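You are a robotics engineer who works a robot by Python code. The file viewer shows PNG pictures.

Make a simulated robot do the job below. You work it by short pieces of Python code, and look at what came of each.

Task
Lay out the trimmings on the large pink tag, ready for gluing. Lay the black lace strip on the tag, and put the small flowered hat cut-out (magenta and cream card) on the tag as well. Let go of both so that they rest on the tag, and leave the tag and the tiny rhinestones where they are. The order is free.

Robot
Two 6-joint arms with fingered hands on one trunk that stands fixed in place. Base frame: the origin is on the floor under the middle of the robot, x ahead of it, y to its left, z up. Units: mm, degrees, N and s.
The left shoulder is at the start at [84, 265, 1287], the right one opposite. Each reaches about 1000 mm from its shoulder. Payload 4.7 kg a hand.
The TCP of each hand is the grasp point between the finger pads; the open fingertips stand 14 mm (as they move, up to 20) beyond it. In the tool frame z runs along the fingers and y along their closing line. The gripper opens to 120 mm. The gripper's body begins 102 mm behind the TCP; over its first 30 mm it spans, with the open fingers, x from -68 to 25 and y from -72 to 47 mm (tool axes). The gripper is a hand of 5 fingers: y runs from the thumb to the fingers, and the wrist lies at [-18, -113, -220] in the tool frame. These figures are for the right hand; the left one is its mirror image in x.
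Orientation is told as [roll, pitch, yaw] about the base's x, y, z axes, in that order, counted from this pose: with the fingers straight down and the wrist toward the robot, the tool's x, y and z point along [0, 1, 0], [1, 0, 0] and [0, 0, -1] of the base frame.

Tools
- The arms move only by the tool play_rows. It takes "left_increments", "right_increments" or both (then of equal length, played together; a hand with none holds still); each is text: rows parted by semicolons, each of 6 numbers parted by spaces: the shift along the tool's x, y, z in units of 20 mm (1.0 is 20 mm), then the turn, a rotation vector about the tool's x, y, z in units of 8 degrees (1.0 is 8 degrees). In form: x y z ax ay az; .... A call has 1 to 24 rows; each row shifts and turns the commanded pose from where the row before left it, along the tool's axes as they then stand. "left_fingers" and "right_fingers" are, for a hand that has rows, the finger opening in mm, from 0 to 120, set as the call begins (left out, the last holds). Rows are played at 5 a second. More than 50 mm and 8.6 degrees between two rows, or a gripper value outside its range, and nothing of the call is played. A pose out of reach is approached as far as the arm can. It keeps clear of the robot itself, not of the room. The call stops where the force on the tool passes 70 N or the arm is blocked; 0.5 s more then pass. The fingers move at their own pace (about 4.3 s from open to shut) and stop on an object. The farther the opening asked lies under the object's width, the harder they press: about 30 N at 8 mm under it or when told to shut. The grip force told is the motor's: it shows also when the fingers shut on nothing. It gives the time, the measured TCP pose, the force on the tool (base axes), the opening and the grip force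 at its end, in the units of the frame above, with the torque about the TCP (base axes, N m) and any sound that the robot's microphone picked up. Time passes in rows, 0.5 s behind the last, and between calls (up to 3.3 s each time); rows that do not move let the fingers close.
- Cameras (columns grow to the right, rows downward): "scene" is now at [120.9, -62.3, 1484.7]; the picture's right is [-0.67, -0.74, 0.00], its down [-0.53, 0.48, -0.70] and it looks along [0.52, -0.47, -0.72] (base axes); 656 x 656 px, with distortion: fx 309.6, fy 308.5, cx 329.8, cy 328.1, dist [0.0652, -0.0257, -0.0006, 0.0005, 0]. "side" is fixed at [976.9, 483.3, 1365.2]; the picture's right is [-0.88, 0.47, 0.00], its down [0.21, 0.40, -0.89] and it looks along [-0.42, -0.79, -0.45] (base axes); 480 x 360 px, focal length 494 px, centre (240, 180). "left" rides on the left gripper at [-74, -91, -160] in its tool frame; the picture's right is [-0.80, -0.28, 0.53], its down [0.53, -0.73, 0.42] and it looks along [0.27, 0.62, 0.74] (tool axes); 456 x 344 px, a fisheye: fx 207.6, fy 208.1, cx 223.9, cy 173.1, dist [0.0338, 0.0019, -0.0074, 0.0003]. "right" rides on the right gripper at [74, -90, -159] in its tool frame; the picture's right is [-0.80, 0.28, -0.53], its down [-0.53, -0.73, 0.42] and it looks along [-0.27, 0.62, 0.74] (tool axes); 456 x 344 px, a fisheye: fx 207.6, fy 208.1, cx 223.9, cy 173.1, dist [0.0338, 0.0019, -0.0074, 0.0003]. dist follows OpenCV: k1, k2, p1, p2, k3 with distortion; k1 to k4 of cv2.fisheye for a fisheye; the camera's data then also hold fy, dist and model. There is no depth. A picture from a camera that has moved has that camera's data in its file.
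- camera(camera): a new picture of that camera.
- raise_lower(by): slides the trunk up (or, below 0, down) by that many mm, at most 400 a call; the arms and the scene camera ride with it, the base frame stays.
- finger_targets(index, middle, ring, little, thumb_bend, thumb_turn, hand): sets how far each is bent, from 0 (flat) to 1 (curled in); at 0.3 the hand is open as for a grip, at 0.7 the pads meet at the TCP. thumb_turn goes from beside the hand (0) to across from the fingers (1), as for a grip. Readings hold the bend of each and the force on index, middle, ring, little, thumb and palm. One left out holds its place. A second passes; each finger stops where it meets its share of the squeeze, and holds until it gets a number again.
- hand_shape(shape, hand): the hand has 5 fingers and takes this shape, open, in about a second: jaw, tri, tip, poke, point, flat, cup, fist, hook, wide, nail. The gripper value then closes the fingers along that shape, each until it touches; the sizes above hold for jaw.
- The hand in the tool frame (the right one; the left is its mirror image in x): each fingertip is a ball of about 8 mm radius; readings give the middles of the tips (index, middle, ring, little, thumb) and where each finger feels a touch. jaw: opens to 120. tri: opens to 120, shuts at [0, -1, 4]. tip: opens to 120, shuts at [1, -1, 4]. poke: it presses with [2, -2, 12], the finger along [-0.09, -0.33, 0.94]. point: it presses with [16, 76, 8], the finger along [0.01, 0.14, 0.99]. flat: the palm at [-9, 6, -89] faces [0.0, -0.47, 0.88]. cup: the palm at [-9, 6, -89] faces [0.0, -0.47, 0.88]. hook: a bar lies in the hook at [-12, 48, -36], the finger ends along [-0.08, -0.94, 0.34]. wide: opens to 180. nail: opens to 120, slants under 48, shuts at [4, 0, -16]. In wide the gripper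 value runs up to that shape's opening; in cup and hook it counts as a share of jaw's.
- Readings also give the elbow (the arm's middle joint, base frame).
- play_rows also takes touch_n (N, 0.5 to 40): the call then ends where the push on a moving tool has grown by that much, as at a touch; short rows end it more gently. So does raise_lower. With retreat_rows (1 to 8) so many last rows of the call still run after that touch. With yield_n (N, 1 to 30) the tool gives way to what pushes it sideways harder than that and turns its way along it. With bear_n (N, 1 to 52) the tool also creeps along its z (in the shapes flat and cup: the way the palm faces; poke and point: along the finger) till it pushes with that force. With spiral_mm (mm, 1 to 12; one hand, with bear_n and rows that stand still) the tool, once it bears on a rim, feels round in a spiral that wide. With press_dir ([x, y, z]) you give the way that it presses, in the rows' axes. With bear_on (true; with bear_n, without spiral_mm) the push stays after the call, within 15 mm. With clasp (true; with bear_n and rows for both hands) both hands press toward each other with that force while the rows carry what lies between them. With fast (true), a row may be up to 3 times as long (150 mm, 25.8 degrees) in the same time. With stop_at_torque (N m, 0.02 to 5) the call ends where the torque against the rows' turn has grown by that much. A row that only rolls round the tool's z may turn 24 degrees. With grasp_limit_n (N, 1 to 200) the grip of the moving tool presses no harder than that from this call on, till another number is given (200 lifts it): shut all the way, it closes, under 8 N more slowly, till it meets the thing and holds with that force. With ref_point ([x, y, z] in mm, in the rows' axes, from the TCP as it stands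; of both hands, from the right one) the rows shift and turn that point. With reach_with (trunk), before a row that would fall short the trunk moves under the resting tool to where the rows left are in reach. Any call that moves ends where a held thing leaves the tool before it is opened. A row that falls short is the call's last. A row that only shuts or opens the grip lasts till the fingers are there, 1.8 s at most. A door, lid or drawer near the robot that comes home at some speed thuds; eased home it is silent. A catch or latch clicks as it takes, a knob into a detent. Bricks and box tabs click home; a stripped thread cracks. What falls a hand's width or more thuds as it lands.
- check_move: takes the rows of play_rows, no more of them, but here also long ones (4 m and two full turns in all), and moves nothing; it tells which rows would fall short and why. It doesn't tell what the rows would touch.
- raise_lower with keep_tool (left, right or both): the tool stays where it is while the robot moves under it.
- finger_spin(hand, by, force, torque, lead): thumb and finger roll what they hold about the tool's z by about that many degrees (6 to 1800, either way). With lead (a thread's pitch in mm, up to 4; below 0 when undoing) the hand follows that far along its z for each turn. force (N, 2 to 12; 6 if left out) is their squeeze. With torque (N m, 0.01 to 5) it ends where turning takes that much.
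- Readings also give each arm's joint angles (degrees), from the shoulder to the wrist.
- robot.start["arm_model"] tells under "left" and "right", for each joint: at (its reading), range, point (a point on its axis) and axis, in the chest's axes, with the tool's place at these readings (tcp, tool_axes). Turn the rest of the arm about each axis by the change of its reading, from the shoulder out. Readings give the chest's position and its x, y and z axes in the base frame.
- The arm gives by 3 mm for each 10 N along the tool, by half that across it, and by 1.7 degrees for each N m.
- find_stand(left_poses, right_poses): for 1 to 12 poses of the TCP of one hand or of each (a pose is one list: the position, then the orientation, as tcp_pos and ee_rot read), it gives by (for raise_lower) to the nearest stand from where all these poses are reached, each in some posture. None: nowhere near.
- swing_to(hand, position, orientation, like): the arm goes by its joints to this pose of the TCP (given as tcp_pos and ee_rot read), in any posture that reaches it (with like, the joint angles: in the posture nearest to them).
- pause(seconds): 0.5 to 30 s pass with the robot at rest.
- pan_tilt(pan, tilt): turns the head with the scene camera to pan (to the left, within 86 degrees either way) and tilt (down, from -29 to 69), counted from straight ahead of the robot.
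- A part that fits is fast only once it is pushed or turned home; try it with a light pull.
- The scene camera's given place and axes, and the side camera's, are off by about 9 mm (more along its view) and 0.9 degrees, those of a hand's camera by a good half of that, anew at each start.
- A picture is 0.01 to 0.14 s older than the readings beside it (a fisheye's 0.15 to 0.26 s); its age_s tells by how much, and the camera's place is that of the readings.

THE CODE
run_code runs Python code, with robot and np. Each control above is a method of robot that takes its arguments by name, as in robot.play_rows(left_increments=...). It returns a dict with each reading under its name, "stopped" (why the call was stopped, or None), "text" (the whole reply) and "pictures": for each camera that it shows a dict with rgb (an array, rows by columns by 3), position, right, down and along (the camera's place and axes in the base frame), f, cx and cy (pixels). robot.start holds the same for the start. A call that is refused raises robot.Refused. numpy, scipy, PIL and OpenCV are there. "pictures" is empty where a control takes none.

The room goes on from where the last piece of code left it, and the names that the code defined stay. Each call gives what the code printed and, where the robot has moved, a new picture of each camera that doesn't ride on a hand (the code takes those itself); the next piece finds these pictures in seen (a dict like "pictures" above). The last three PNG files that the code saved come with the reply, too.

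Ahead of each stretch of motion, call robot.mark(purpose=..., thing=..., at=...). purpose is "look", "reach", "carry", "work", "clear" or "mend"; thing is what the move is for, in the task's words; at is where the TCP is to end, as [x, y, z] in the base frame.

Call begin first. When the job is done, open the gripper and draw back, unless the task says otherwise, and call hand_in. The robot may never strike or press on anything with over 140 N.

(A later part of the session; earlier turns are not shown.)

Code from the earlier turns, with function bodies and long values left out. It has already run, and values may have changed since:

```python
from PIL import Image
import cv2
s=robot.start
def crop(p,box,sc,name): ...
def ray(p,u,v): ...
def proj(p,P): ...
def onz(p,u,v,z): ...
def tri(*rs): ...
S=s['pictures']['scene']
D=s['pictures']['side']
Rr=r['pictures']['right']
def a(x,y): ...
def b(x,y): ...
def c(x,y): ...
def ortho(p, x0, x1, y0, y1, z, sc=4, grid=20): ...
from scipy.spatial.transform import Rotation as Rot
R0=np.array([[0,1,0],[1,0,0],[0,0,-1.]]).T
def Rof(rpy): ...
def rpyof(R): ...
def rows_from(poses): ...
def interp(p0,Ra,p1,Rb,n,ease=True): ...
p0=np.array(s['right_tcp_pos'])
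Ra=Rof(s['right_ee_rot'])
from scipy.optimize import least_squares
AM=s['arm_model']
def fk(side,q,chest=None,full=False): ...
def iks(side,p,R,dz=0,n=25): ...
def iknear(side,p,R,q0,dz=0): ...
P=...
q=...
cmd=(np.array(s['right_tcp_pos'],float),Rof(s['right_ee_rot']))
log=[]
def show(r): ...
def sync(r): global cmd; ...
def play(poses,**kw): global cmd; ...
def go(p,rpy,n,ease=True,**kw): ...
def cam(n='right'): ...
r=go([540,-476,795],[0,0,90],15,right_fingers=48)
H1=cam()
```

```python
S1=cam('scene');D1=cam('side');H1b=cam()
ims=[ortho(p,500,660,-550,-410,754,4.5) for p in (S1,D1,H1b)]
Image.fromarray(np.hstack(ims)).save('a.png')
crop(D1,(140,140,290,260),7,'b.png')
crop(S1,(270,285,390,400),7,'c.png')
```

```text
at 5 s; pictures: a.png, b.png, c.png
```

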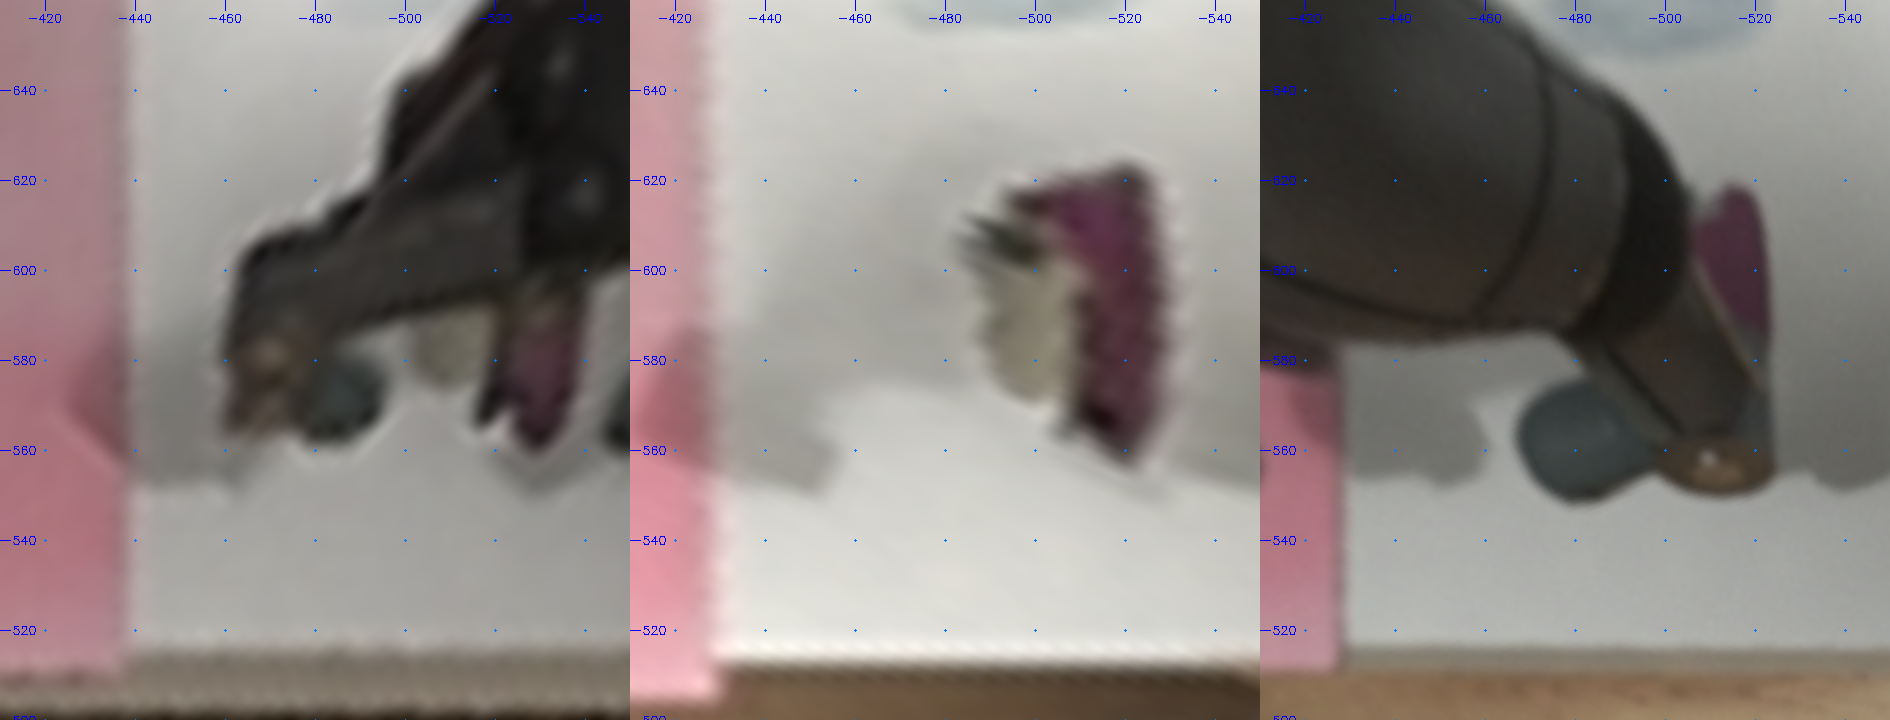

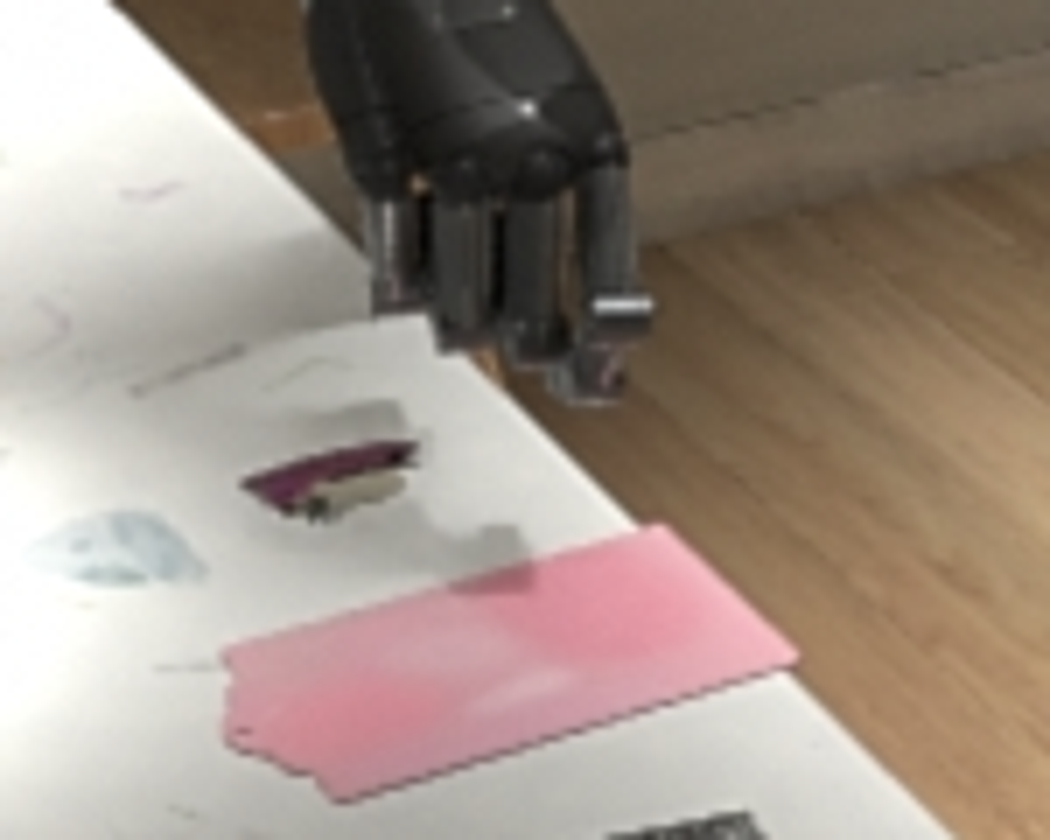

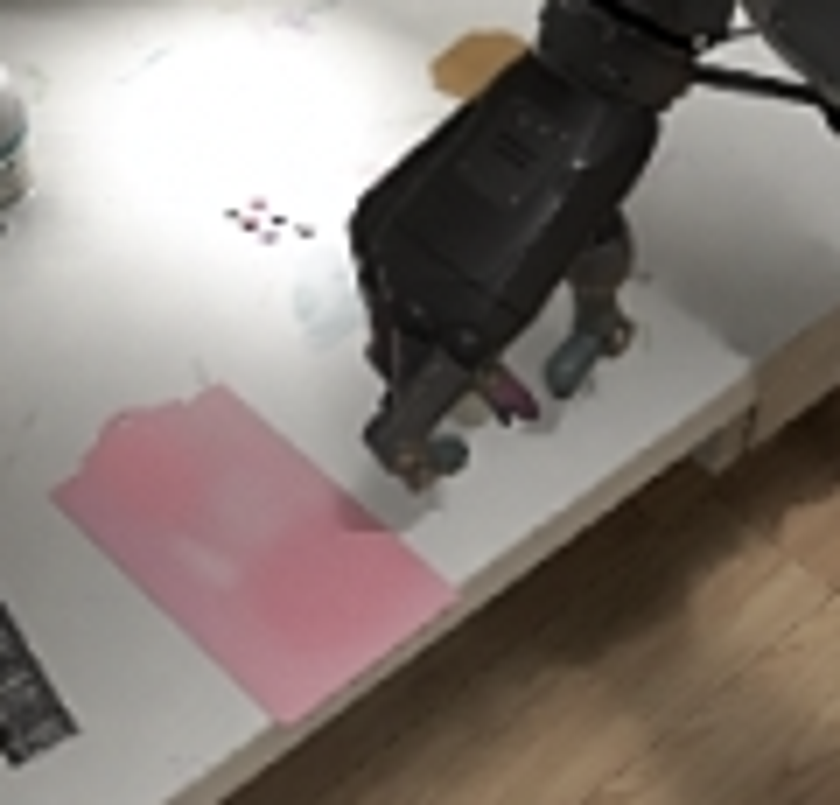

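```python
def tipsW(r):
    R=Rof(r['right_ee_rot']);return np.array(r['right_tcp_pos'])+np.array(r['right_fingertips'])@R.T
def cropm(p,box,sc,name,pts=None):
    im=Image.fromarray(p['rgb']).crop(box);im=np.array(im.resize((im.width*sc,im.height*sc),Image.BICUBIC))
    if pts is not None:
        for u,v in proj(p,pts):
            cv2.drawMarker(im,(int((u-box[0]+.5)*sc),int((v-box[1]+.5)*sc)),(0,255,0),cv2.MARKER_CROSS,10,1)
    if name: Image.fromarray(im).save(name)
    return im
T1=tipsW(log[-1]);print(T1)
print({k:v for k,v in H1b.items() if k!='rgb'});print({k:v for k,v in S1.items() if k!='rgb'})
cropm(H1b,(170,110,330,344),6,'a.png',T1[[0,4]])
cropm(Rr,(120,50,260,170),8,'b.png')
cropm(D1,(100,150,270,290),7,'c.png',T1[[0,4]])
print(proj(S1,T1[[0,4]]))
```

```text
[[ 538.5 -443.2  810. ]
 [ 549.8 -480.8  851.2]
 [ 569.4 -485.4  860.5]
 [ 584.1 -485.9  869.3]
 [ 539.3 -508.6  811.8]]
{'position': array([ 466.2, -564.7,  953.4]), 'right': array([0.8, 0.3, 0.5]), 'down': array([ 0.5, -0.7, -0.4]), 'along': array([ 0.3,  0.6, -0.7]), 'f': 207.6, 'cx': 223.9, 'cy': 173.1, 'fy': 208.1, 'dist': array([ 0.,  0., -0.,  0.]), 'model': 'fisheye', 'age_s': 0.23}
{'position': array([ 122.7,  -61.8, 1484.6]), 'right': array([-0.7, -0.7,  0. ]), 'down': array([-0.5,  0.5, -0.7]), 'along': array([ 0.5, -0.5, -0.7]), 'f': 309.6, 'cx': 329.8, 'cy': 328.1, 'fy': 308.5, 'dist': array([ 0.1, -0. , -0. ,  0. ,  0. ]), 'model': 'radial', 'age_s': 0.098}
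[[330.6 350.9]
 [346.9 338.9]]
at 5 s; pictures: a.png, b.png, c.png
```

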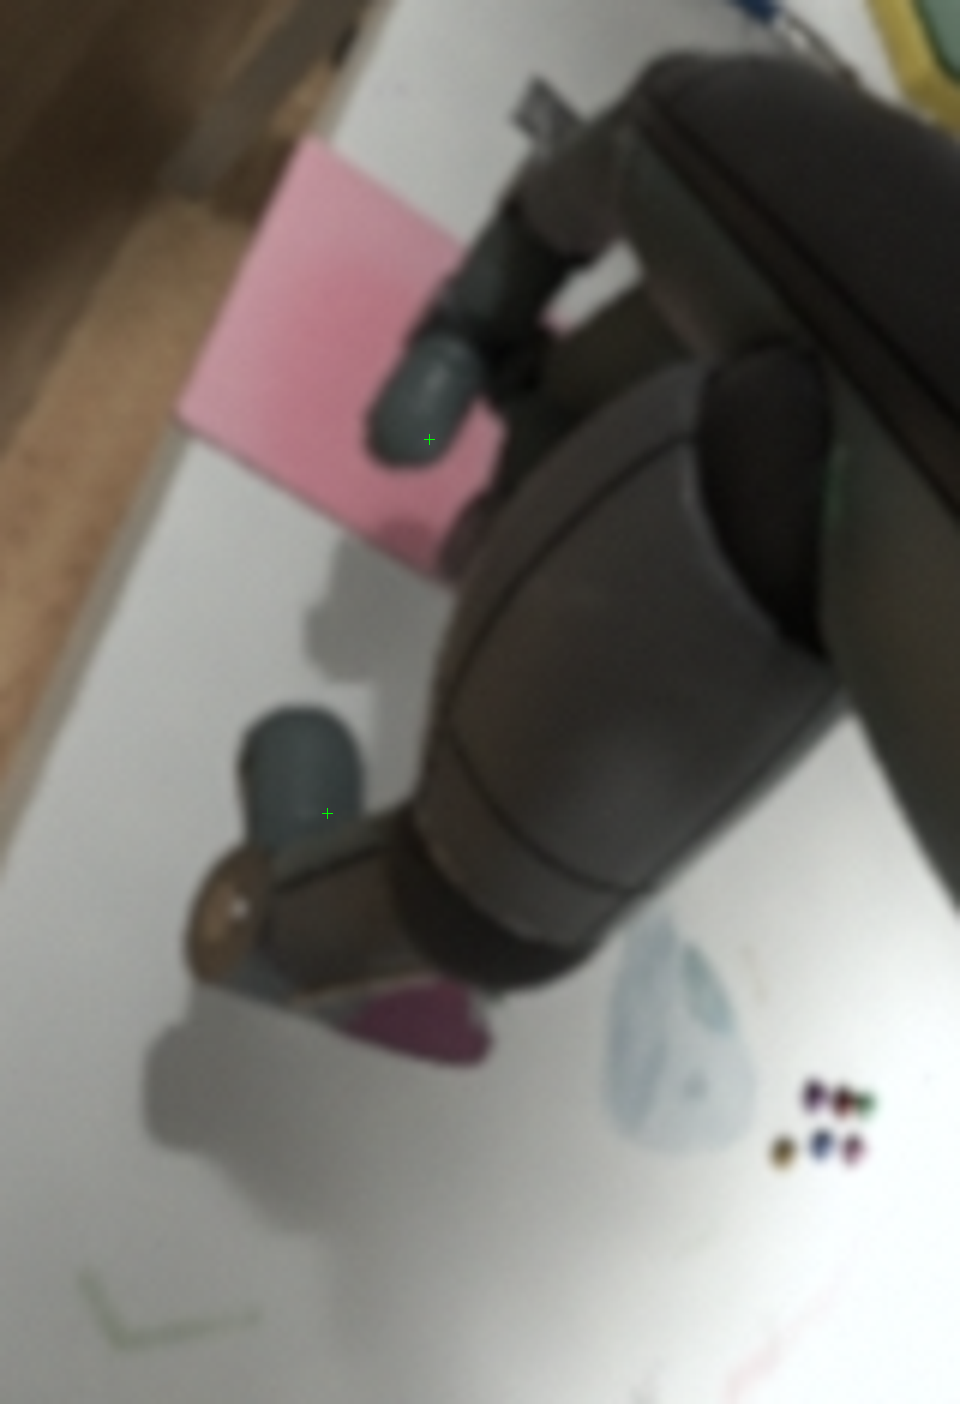

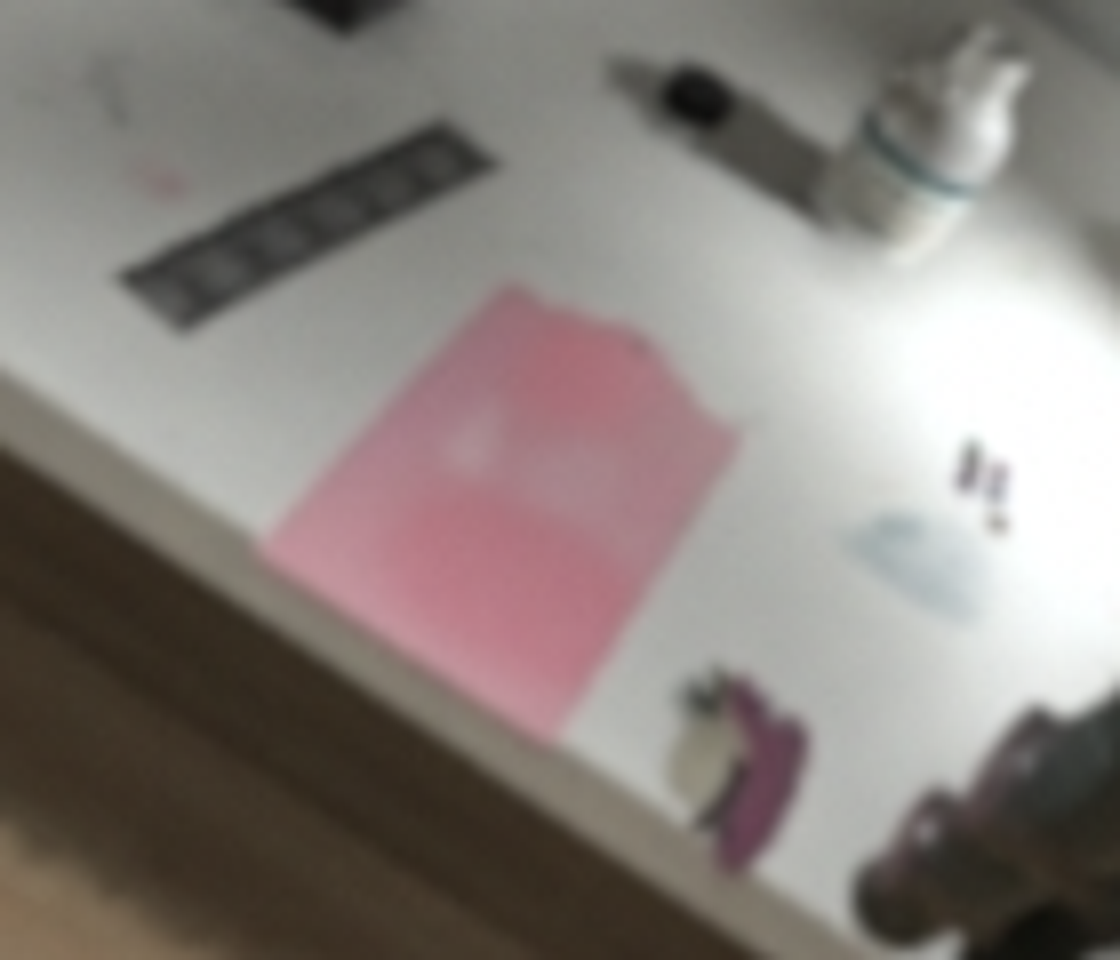

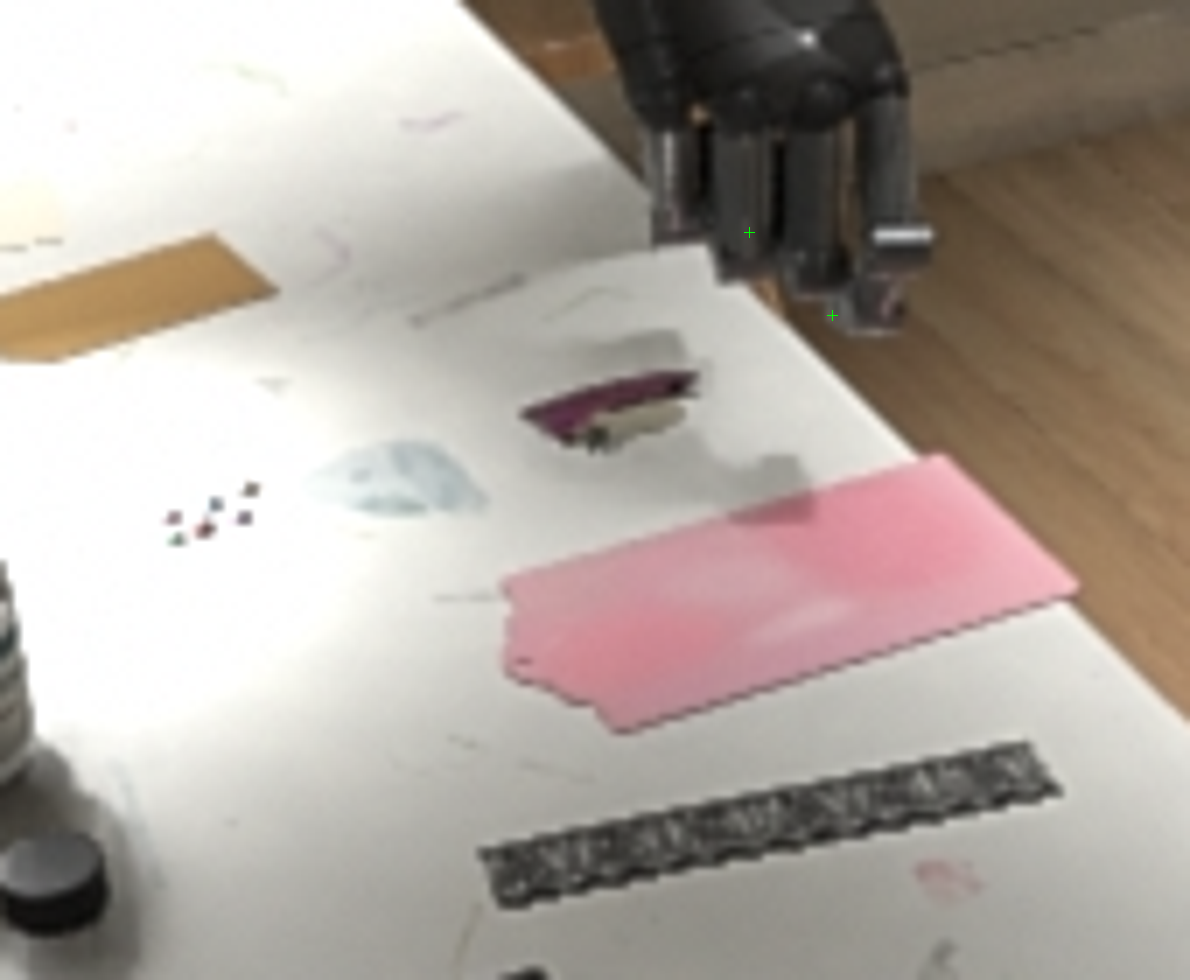

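```python
def px(box,sc): return lambda x,y:(box[0]+(x+.5)/sc-.5,box[1]+(y+.5)/sc-.5)
h=px((170,110),6);rr=px((120,50),8);d=px((100,150),7);s1=px((270,285),7)
def corr(p,x):
    B=np.array([p['right'],p['down'],p['along']],float).T
    q=dict(p);q['position']=np.array(p['position'])+B@x[:3]
    B2=B@Rot.from_rotvec(np.radians(x[3:])).as_matrix()
    q['right'],q['down'],q['along']=B2.T
    return q
# name: (height over table, [(cam index, picture, pixel)])
OBS={
'tag_nr':(1,[(0,S,a(738,522)),(1,D,d(942,453)),(2,Rr,rr(547,750)),(2,H1b,h(174,415))]),
'tag_nl':(1,[(0,S,a(562,660)),(1,D,d(1082,588)),(2,Rr,rr(254,548)),(2,H1b,h(308,133))]),
'tag_fl':(1,[(0,S,a(330,425)),(1,D,d(617,733)),(2,Rr,rr(512,279))]),
'tag_fr':(1,[(0,S,a(498,313)),(1,D,d(498,581)),(2,Rr,rr(745,433))]),
'lace_fl':(1,[(0,S,a(131,415)),(1,D,d(502,911)),(2,Rr,rr(443,118))]),
'lace_fr':(1,[(0,S,a(192,390)),(1,D,d(478,849)),(2,Rr,rr(499,163))]),
'lace_nr':(1,[(0,S,a(358,660)),(1,D,d(1028,741)),(2,Rr,rr(183,333)),(2,H1b,h(512,120))]),
'lace_nl':(1,[(0,S,a(292,698)),(1,D,d(1064,795)),(2,Rr,rr(115,277)),(2,H1b,h(536,75))]),
'rh_gold':(1.5,[(0,S,a(583,159)),(1,D,d(251,489)),(2,Rr,rr(997,523)),(2,H1b,h(783,1152))]),
'rh_pink':(1.5,[(0,S,a(537,135)),(1,D,d(174,518)),(2,H1b,h(852,1149))]),
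'rh_purple':(1.5,[(0,S,a(545,168)),(1,D,d(245,518)),(2,H1b,h(814,1096))]),
'rh_blue':(1.5,[(0,S,a(556,150)),(1,D,d(216,504)),(2,H1b,h(821,1144))]),
'hat_tipf':(1,[(1,D,d(520,414)),(2,H1b,h(492,1045))]),
'green_corner':(0,[(0,S,a(921,254)),(1,D,d(598,290)),(2,H1b,h(121,1343))]),
'brown_nl':(.5,[(0,S,a(850,92)),(1,D,d(280,291))]),
'brown_nr':(.5,[(0,S,a(920,33)),(1,D,d(213,232))]),
}
KN=[(T1[0],2,H1b,h(407,427),1.5),(T1[4],2,H1b,h(300,767),1.5),(T1[0],0,S1,s1(450,455),.8),(T1[4],0,S1,s1(563,380),.8),(T1[0],1,D,d(845,312),1.5)]
def bundle(ztab=None):
    names=list(OBS)
    x0=np.r_[np.zeros(18),754,np.concatenate([onz(OBS[n][1][0][1],*OBS[n][1][0][2],754)[:2] for n in names])]
    def f(x,verbose=False):
        res=[x[0:3]/6,x[3:6]/.6,x[6:9]/6,x[9:12]/.6,x[12:15]/3.3,x[15:18]/.35]
        if ztab: res.append([(x[18]-ztab)/.7])
        for i,n in enumerate(names):
            P=np.r_[x[19+2*i:21+2*i],x[18]+OBS[n][0]]
            es=[]
            for ci,p,uv in OBS[n][1]:
                e=proj(corr(p,x[6*ci:6*ci+6]),P)[0]-uv;res.append(e/.5);es.append(e)
            if verbose: print(n,P,np.array(es).ravel())
        for P,ci,p,uv,sg in KN:
            e=proj(corr(p,x[6*ci:6*ci+6]),P)[0]-uv;res.append(e/sg)
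            if verbose: print('kn',ci,e)
        return np.concatenate(res)
    o=least_squares(f,x0);f(o.x,True);print(o.x[:19]);print(np.sqrt(np.diag(np.linalg.inv(o.jac.T@o.jac)))[18:23])
    return o.x
X=bundle()
```

```text
tag_nr [ 513.8 -428.3  751.9] [ 0.2  0.5 -0.   0.3  0.2 -0.4 -0.1  0.2]
tag_nl [ 513.2 -332.5  751.9] [ 0.1 -0.2  0.1  0.5 -0.2  0.1 -0.1  0.2]
tag_fl [ 673.7 -332.9  751.9] [-0.2 -0.1 -0.1  0.  -0.2  0.3]
tag_fr [ 675.9 -427.   751.9] [-0.2  0.  -0.3  0.3 -0.3  0.8]
lace_fl [ 734.3 -271.   751.9] [-0.1  0.5 -0.1 -0.2  0.3 -0.2]
lace_fr [ 730.  -299.1  751.9] [-0.1  0.   0.2  0.2  0.5 -0. ]
lace_nr [ 567.2 -271.9  751.9] [-0.1  0.  -0.3 -0.5 -0.1 -0.3 -0.1 -0.2]
lace_nl [ 570.8 -243.4  751.9] [ 0.  -0.2 -0.3 -0.4 -0.3 -0.3 -0.1 -0.2]
rh_gold [ 726.9 -520.7  752.4] [ 0.   0.   0.2 -0.3 -0.1 -0.1  0.2  0.1]
rh_pink [ 755.3 -514.5  752.4] [-0.1  0.   0.1 -0.1  0.1  0. ]
rh_purple [ 735.  -503.9  752.4] [ 0.1 -0.2 -0.1 -0.2 -0.  -0.2]
rh_blue [ 741.  -515.7  752.4] [ 0.1 -0.1 -0.   0.1 -0.  -0.1]
hat_tipf [ 629.3 -520.   751.9] [0.7 0.6 0.2 0.4]
green_corner [ 571.3 -597.1  750.9] [ 0.1  0.3 -0.4 -0.  -0.  -0.1]
brown_nl [ 674.9 -652.   751.4] [-0.  0.  0. -0.]
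brown_nr [ 682.7 -710.5  751.4] [ 0.  0. -0. -0.]
kn 2 [ 0.3 -0.6]
kn 2 [0.7 0.5]
kn 0 [-0.1 -0.1]
kn 0 [-0.  -1.3]
kn 1 [ 1.2 -1.2]
[ -2.6  -0.6  -4.8  -0.3  -0.4   0.   -4.4  -3.6  10.   -0.4  -0.1   0.3
   3.7   2.1 -12.   -0.   -0.3  -0.5 750.9]
[1.5 0.7 0.8 0.8 0.9]
at 5 s; pictures: none, as the robot has not moved
```

```python
CI={'scene':0,'side':1,'right':2}
def cc(p,n): return corr(p,X[6*CI[n]:6*CI[n]+6])
def camc(n='right'): return cc(cam(n),n)
ims=[ortho(p,540,650,-550,-460,751.5,7,10) for p in (cc(S1,'scene'),cc(D1,'side'),cc(H1b,'right'))]
Image.fromarray(np.hstack(ims)).save('a.png')
ims=[ortho(p,490,600,-517,-427,751.5,7,10) for p in (cc(S,'scene'),cc(D,'side'),cc(Rr,'right'))]
Image.fromarray(np.hstack(ims)).save('b.png')
```

```text
at 5 s; pictures: a.png, b.png
```

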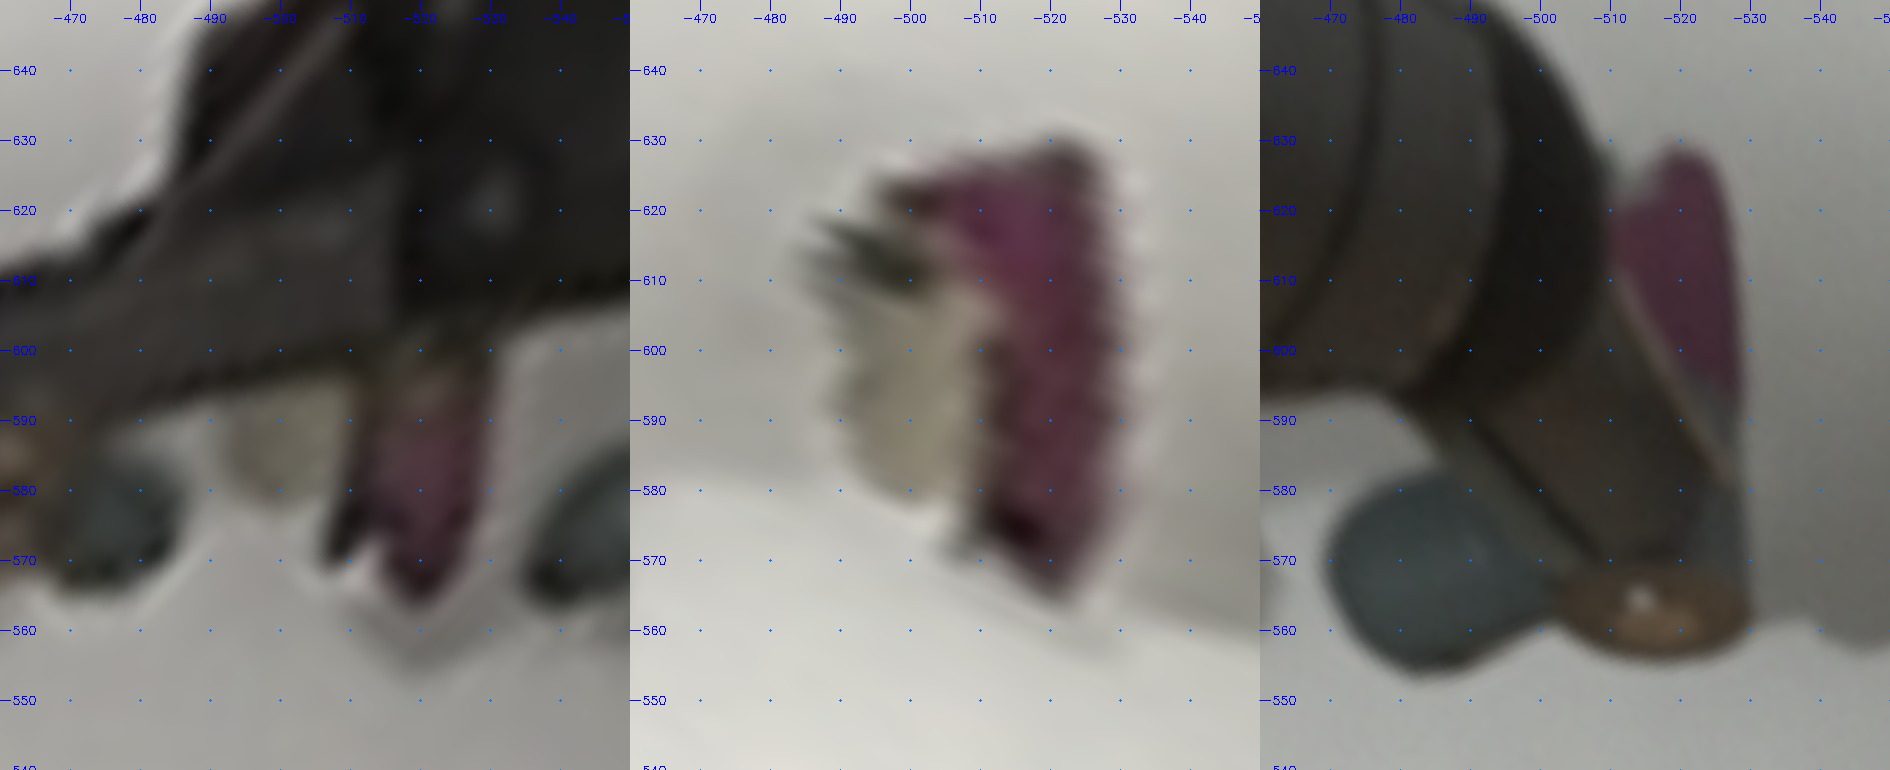

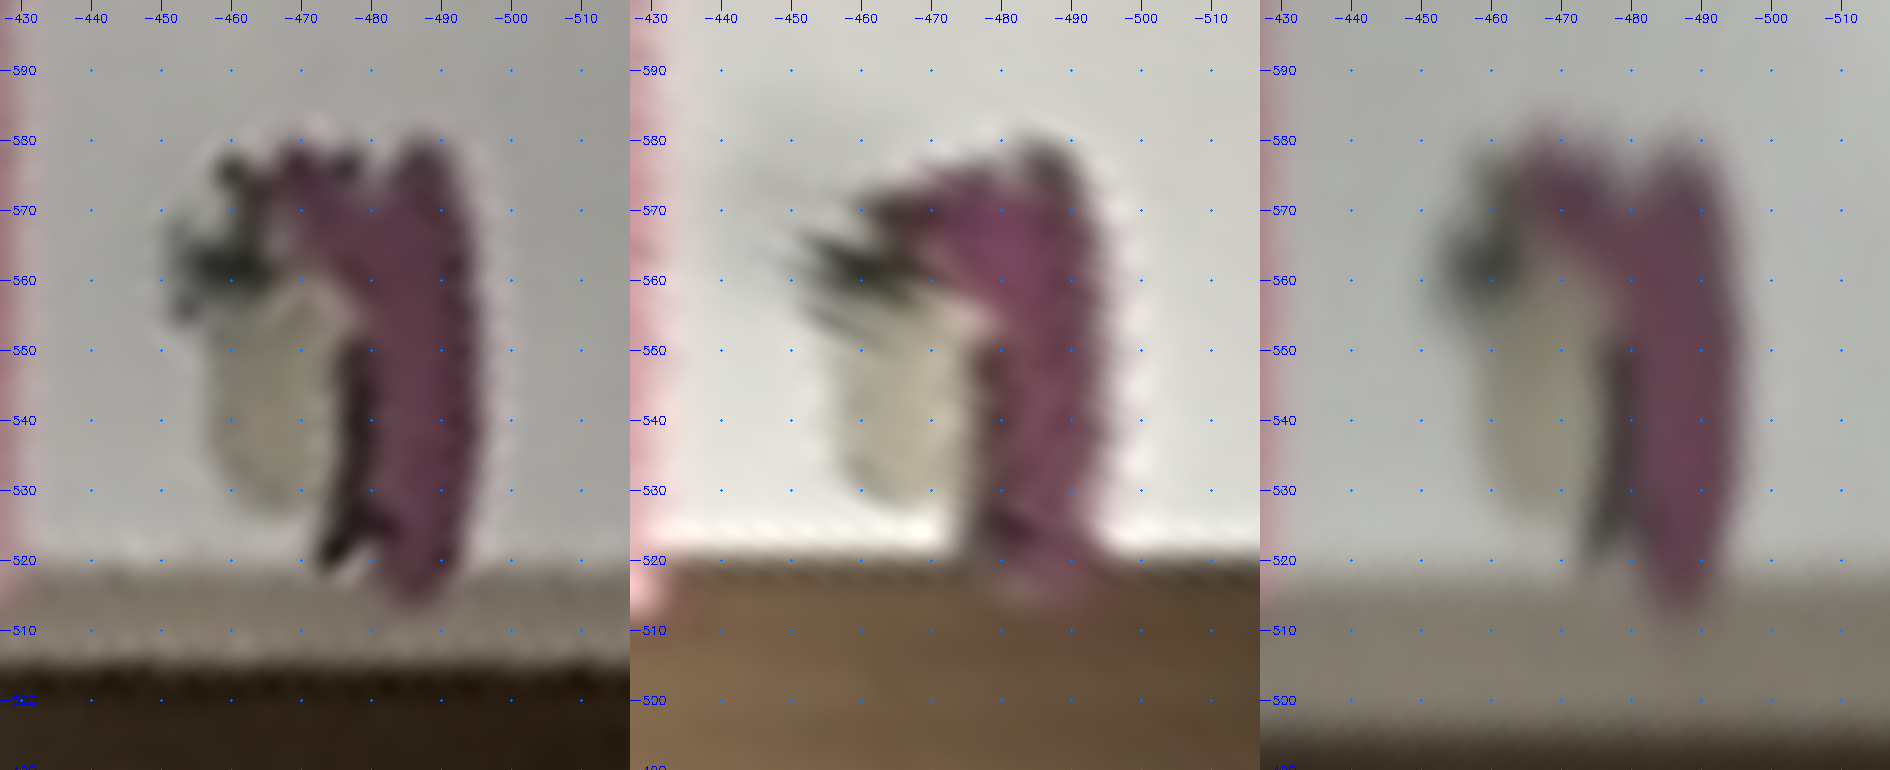

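```python
def bez(pts,rpy1,n,ease=True):
    # smooth curve from the commanded pose through control points
    C=[cmd[0]]+[np.array(p,float) for p in pts];w=Rot.from_matrix(cmd[1].T@Rof(rpy1)).as_rotvec();o=[]
    for i in range(n+1):
        t=i/n
        if ease: t=0.4*t+0.6*(3*t*t-2*t**3)
        Q=C
        while len(Q)>1: Q=[u*(1-t)+v*t for u,v in zip(Q[:-1],Q[1:])]
        o.append((Q[0],cmd[1]@Rot.from_rotvec(w*t).as_matrix()))
    return o
def views(center,r=None,hb=(150,130,310,300)):
    global Hn,Sn,Dn
    Hn,Sn,Dn=camc('right'),camc('scene'),camc('side')
    cropm(Hn,hb,6,'a.png')
    u,v=proj(Dn,center)[0].astype(int);i1=cropm(Dn,(u-50,v-45,u+50,v+35),9,None)
    u,v=proj(Sn,center)[0].astype(int);i2=cropm(Sn,(u-40,v-45,u+40,v+35),9,None)
    Image.fromarray(np.hstack([i1,i2])).save('b.png')
robot.mark(purpose='reach',thing='flowered hat cut-out',at=[598,-508.5,744])
r=play(bez([[598,-508.5,790],[598,-508.5,750]],[0,0,90],9))
views([597,-509,752])
```

```text
stopped None
clock 7.0
right_tcp_pos [597.1, -511.1, 749.6]
right_ee_rot [0.0, -0.1, 89.9]
right_ft_force [-0.3, 0.5, -0.5]
right_moment [-0.01, -0.02, 0.0]
right_grip_width 48.4
right_grip_force 0.0
right_bend [0.64, 0.93, 0.95, 0.96, 0.42, 1.0]
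right_finger forces [0.0, 0.0, 0.0, 0.0, 0.0, 0.0]
right_fingertips [[1.6, 32.7, -15.1], [-9.8, -5.0, -56.2], [-29.4, -9.5, -65.5], [-44.1, -10.0, -74.3], [0.6, -32.7, -16.7]]
* right joints allow a turn about the tool's z of [200.0, -60.0]
--
at 7 s; pictures: scene, side, a.png, b.png
```

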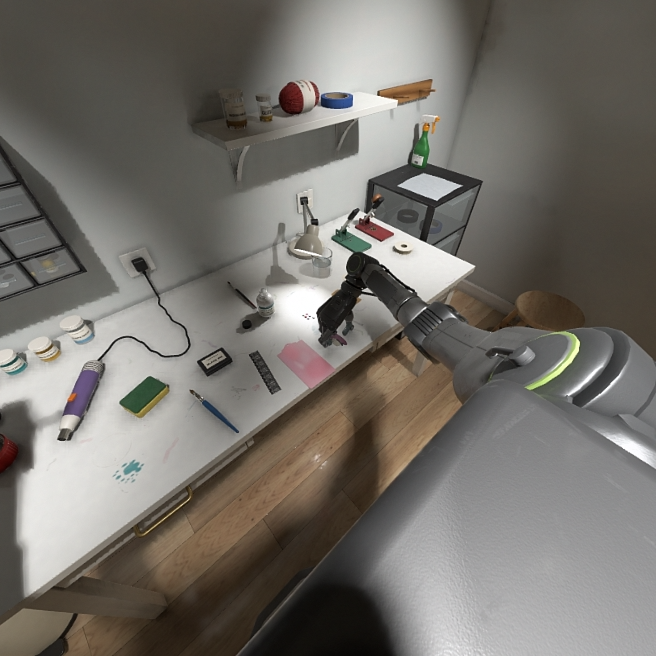

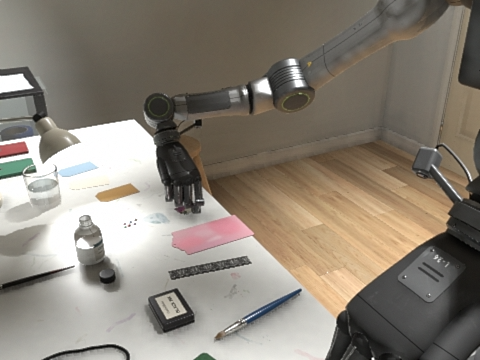

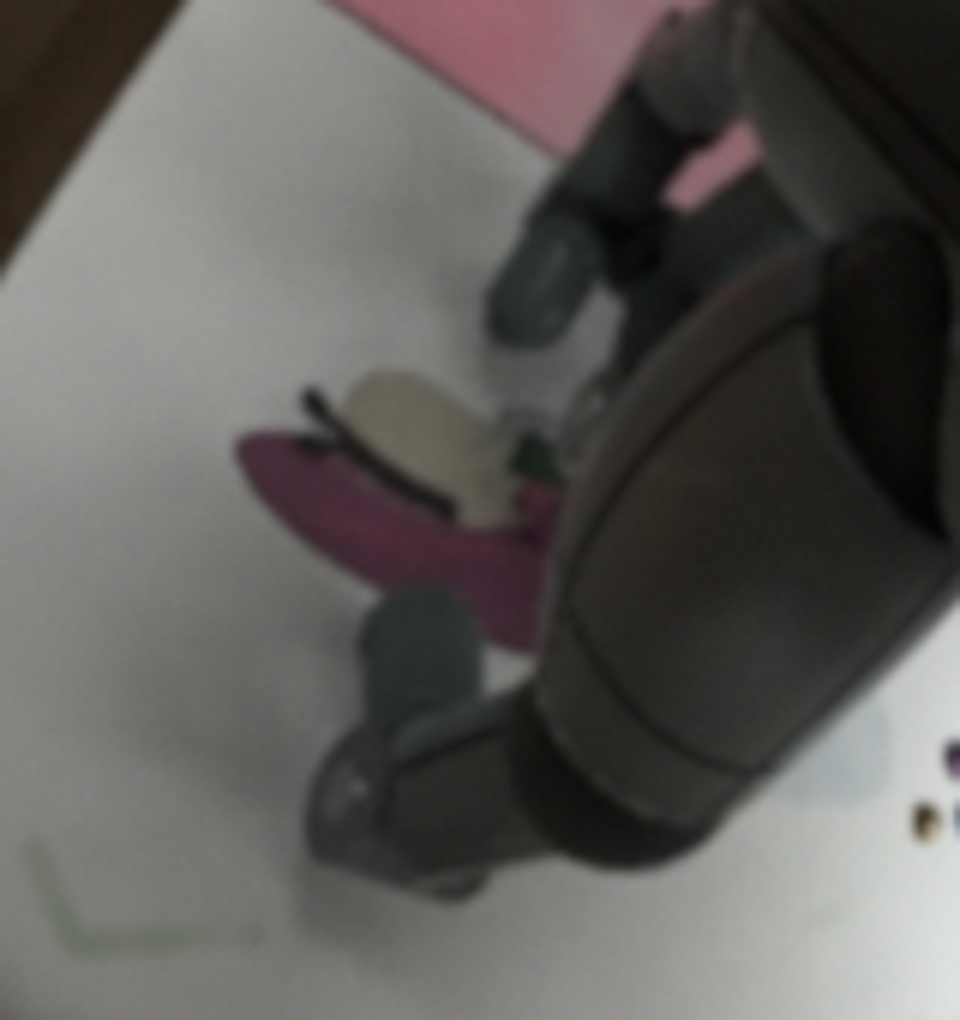

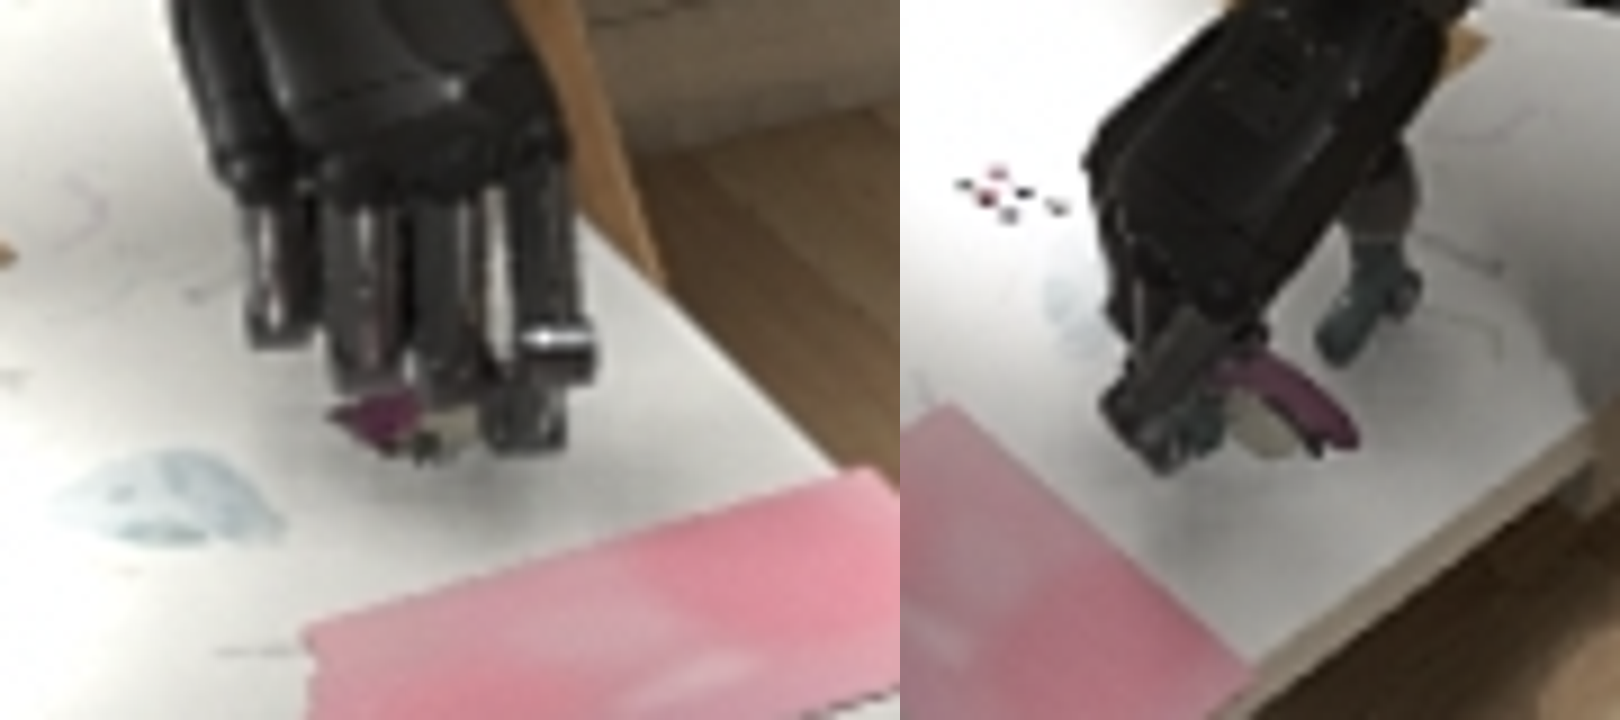

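```python
H2=cam();print(tipsW(r)[[0,4]], H2['position'])
Image.fromarray(ortho(cc(H2,'right'),540,650,-560,-450,751.5,8,10)).save('a.png')
print(proj(cc(H2,'right'),[[726.9,-520.7,752.4],[571.3,-597.1,750.9]]),px((150,130),6)(927,822),px((150,130),6)(78,945))
```

```text
[[ 595.6 -478.4  764.8]
 [ 596.4 -543.8  766.2]] [ 523.7 -599.5  908.2]
[[304.7 266. ]
 [163.  286.2]] (304.08333333333337, 266.58333333333337) (162.58333333333334, 287.08333333333337)
at 7 s; pictures: a.png
```

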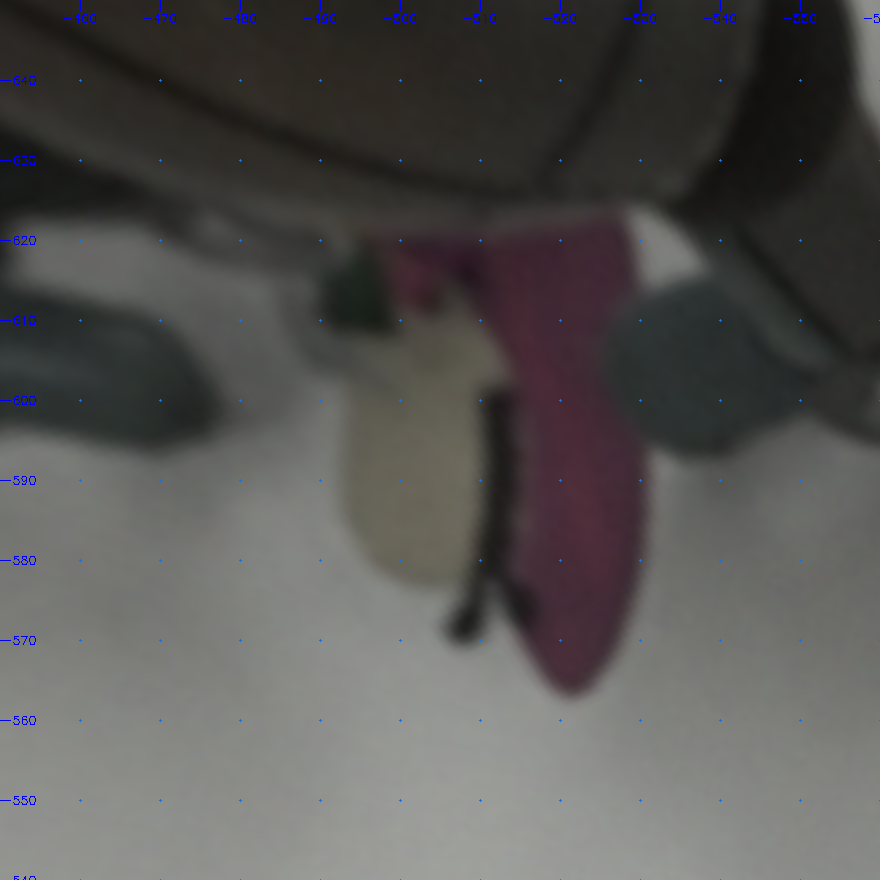

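```python
def still(n,**kw):
    r=robot.play_rows(right_increments='; '.join(['0 0 0 0 0 0']*n),**kw);show(r);return r
r=still(6,bear_n=3)
views([597,-509,752])
```

```text
stopped None
clock 8.8
right_tcp_pos [597.7, -508.8, 743.1]
right_ee_rot [0.1, -0.2, 89.9]
right_ft_force [-1.7, -0.2, 4.2]
right_moment [0.07, 0.03, 0.01]
right_grip_width 48.4
right_grip_force 0.0
right_bend [0.64, 0.93, 0.95, 0.96, 0.42, 1.0]
right_finger forces [3.2, 0.0, 0.1, 0.0, 0.0, 0.1]
right_fingertips [[1.3, 31.8, -15.4], [-9.8, -5.0, -56.2], [-29.4, -9.5, -65.5], [-44.1, -10.0, -74.3], [0.6, -32.7, -16.7]]
* left_mean force [-0.21, -0.02, -0.13]
* right_mean force [0.04, 0.06, 0.48]
* right_touch [[5.6, 28.4, -7.8], None, None, None, None]
* right joints allow a turn about the tool's z of [210.0, -60.0]
--
at 9 s; pictures: scene, side, a.png, b.png
```

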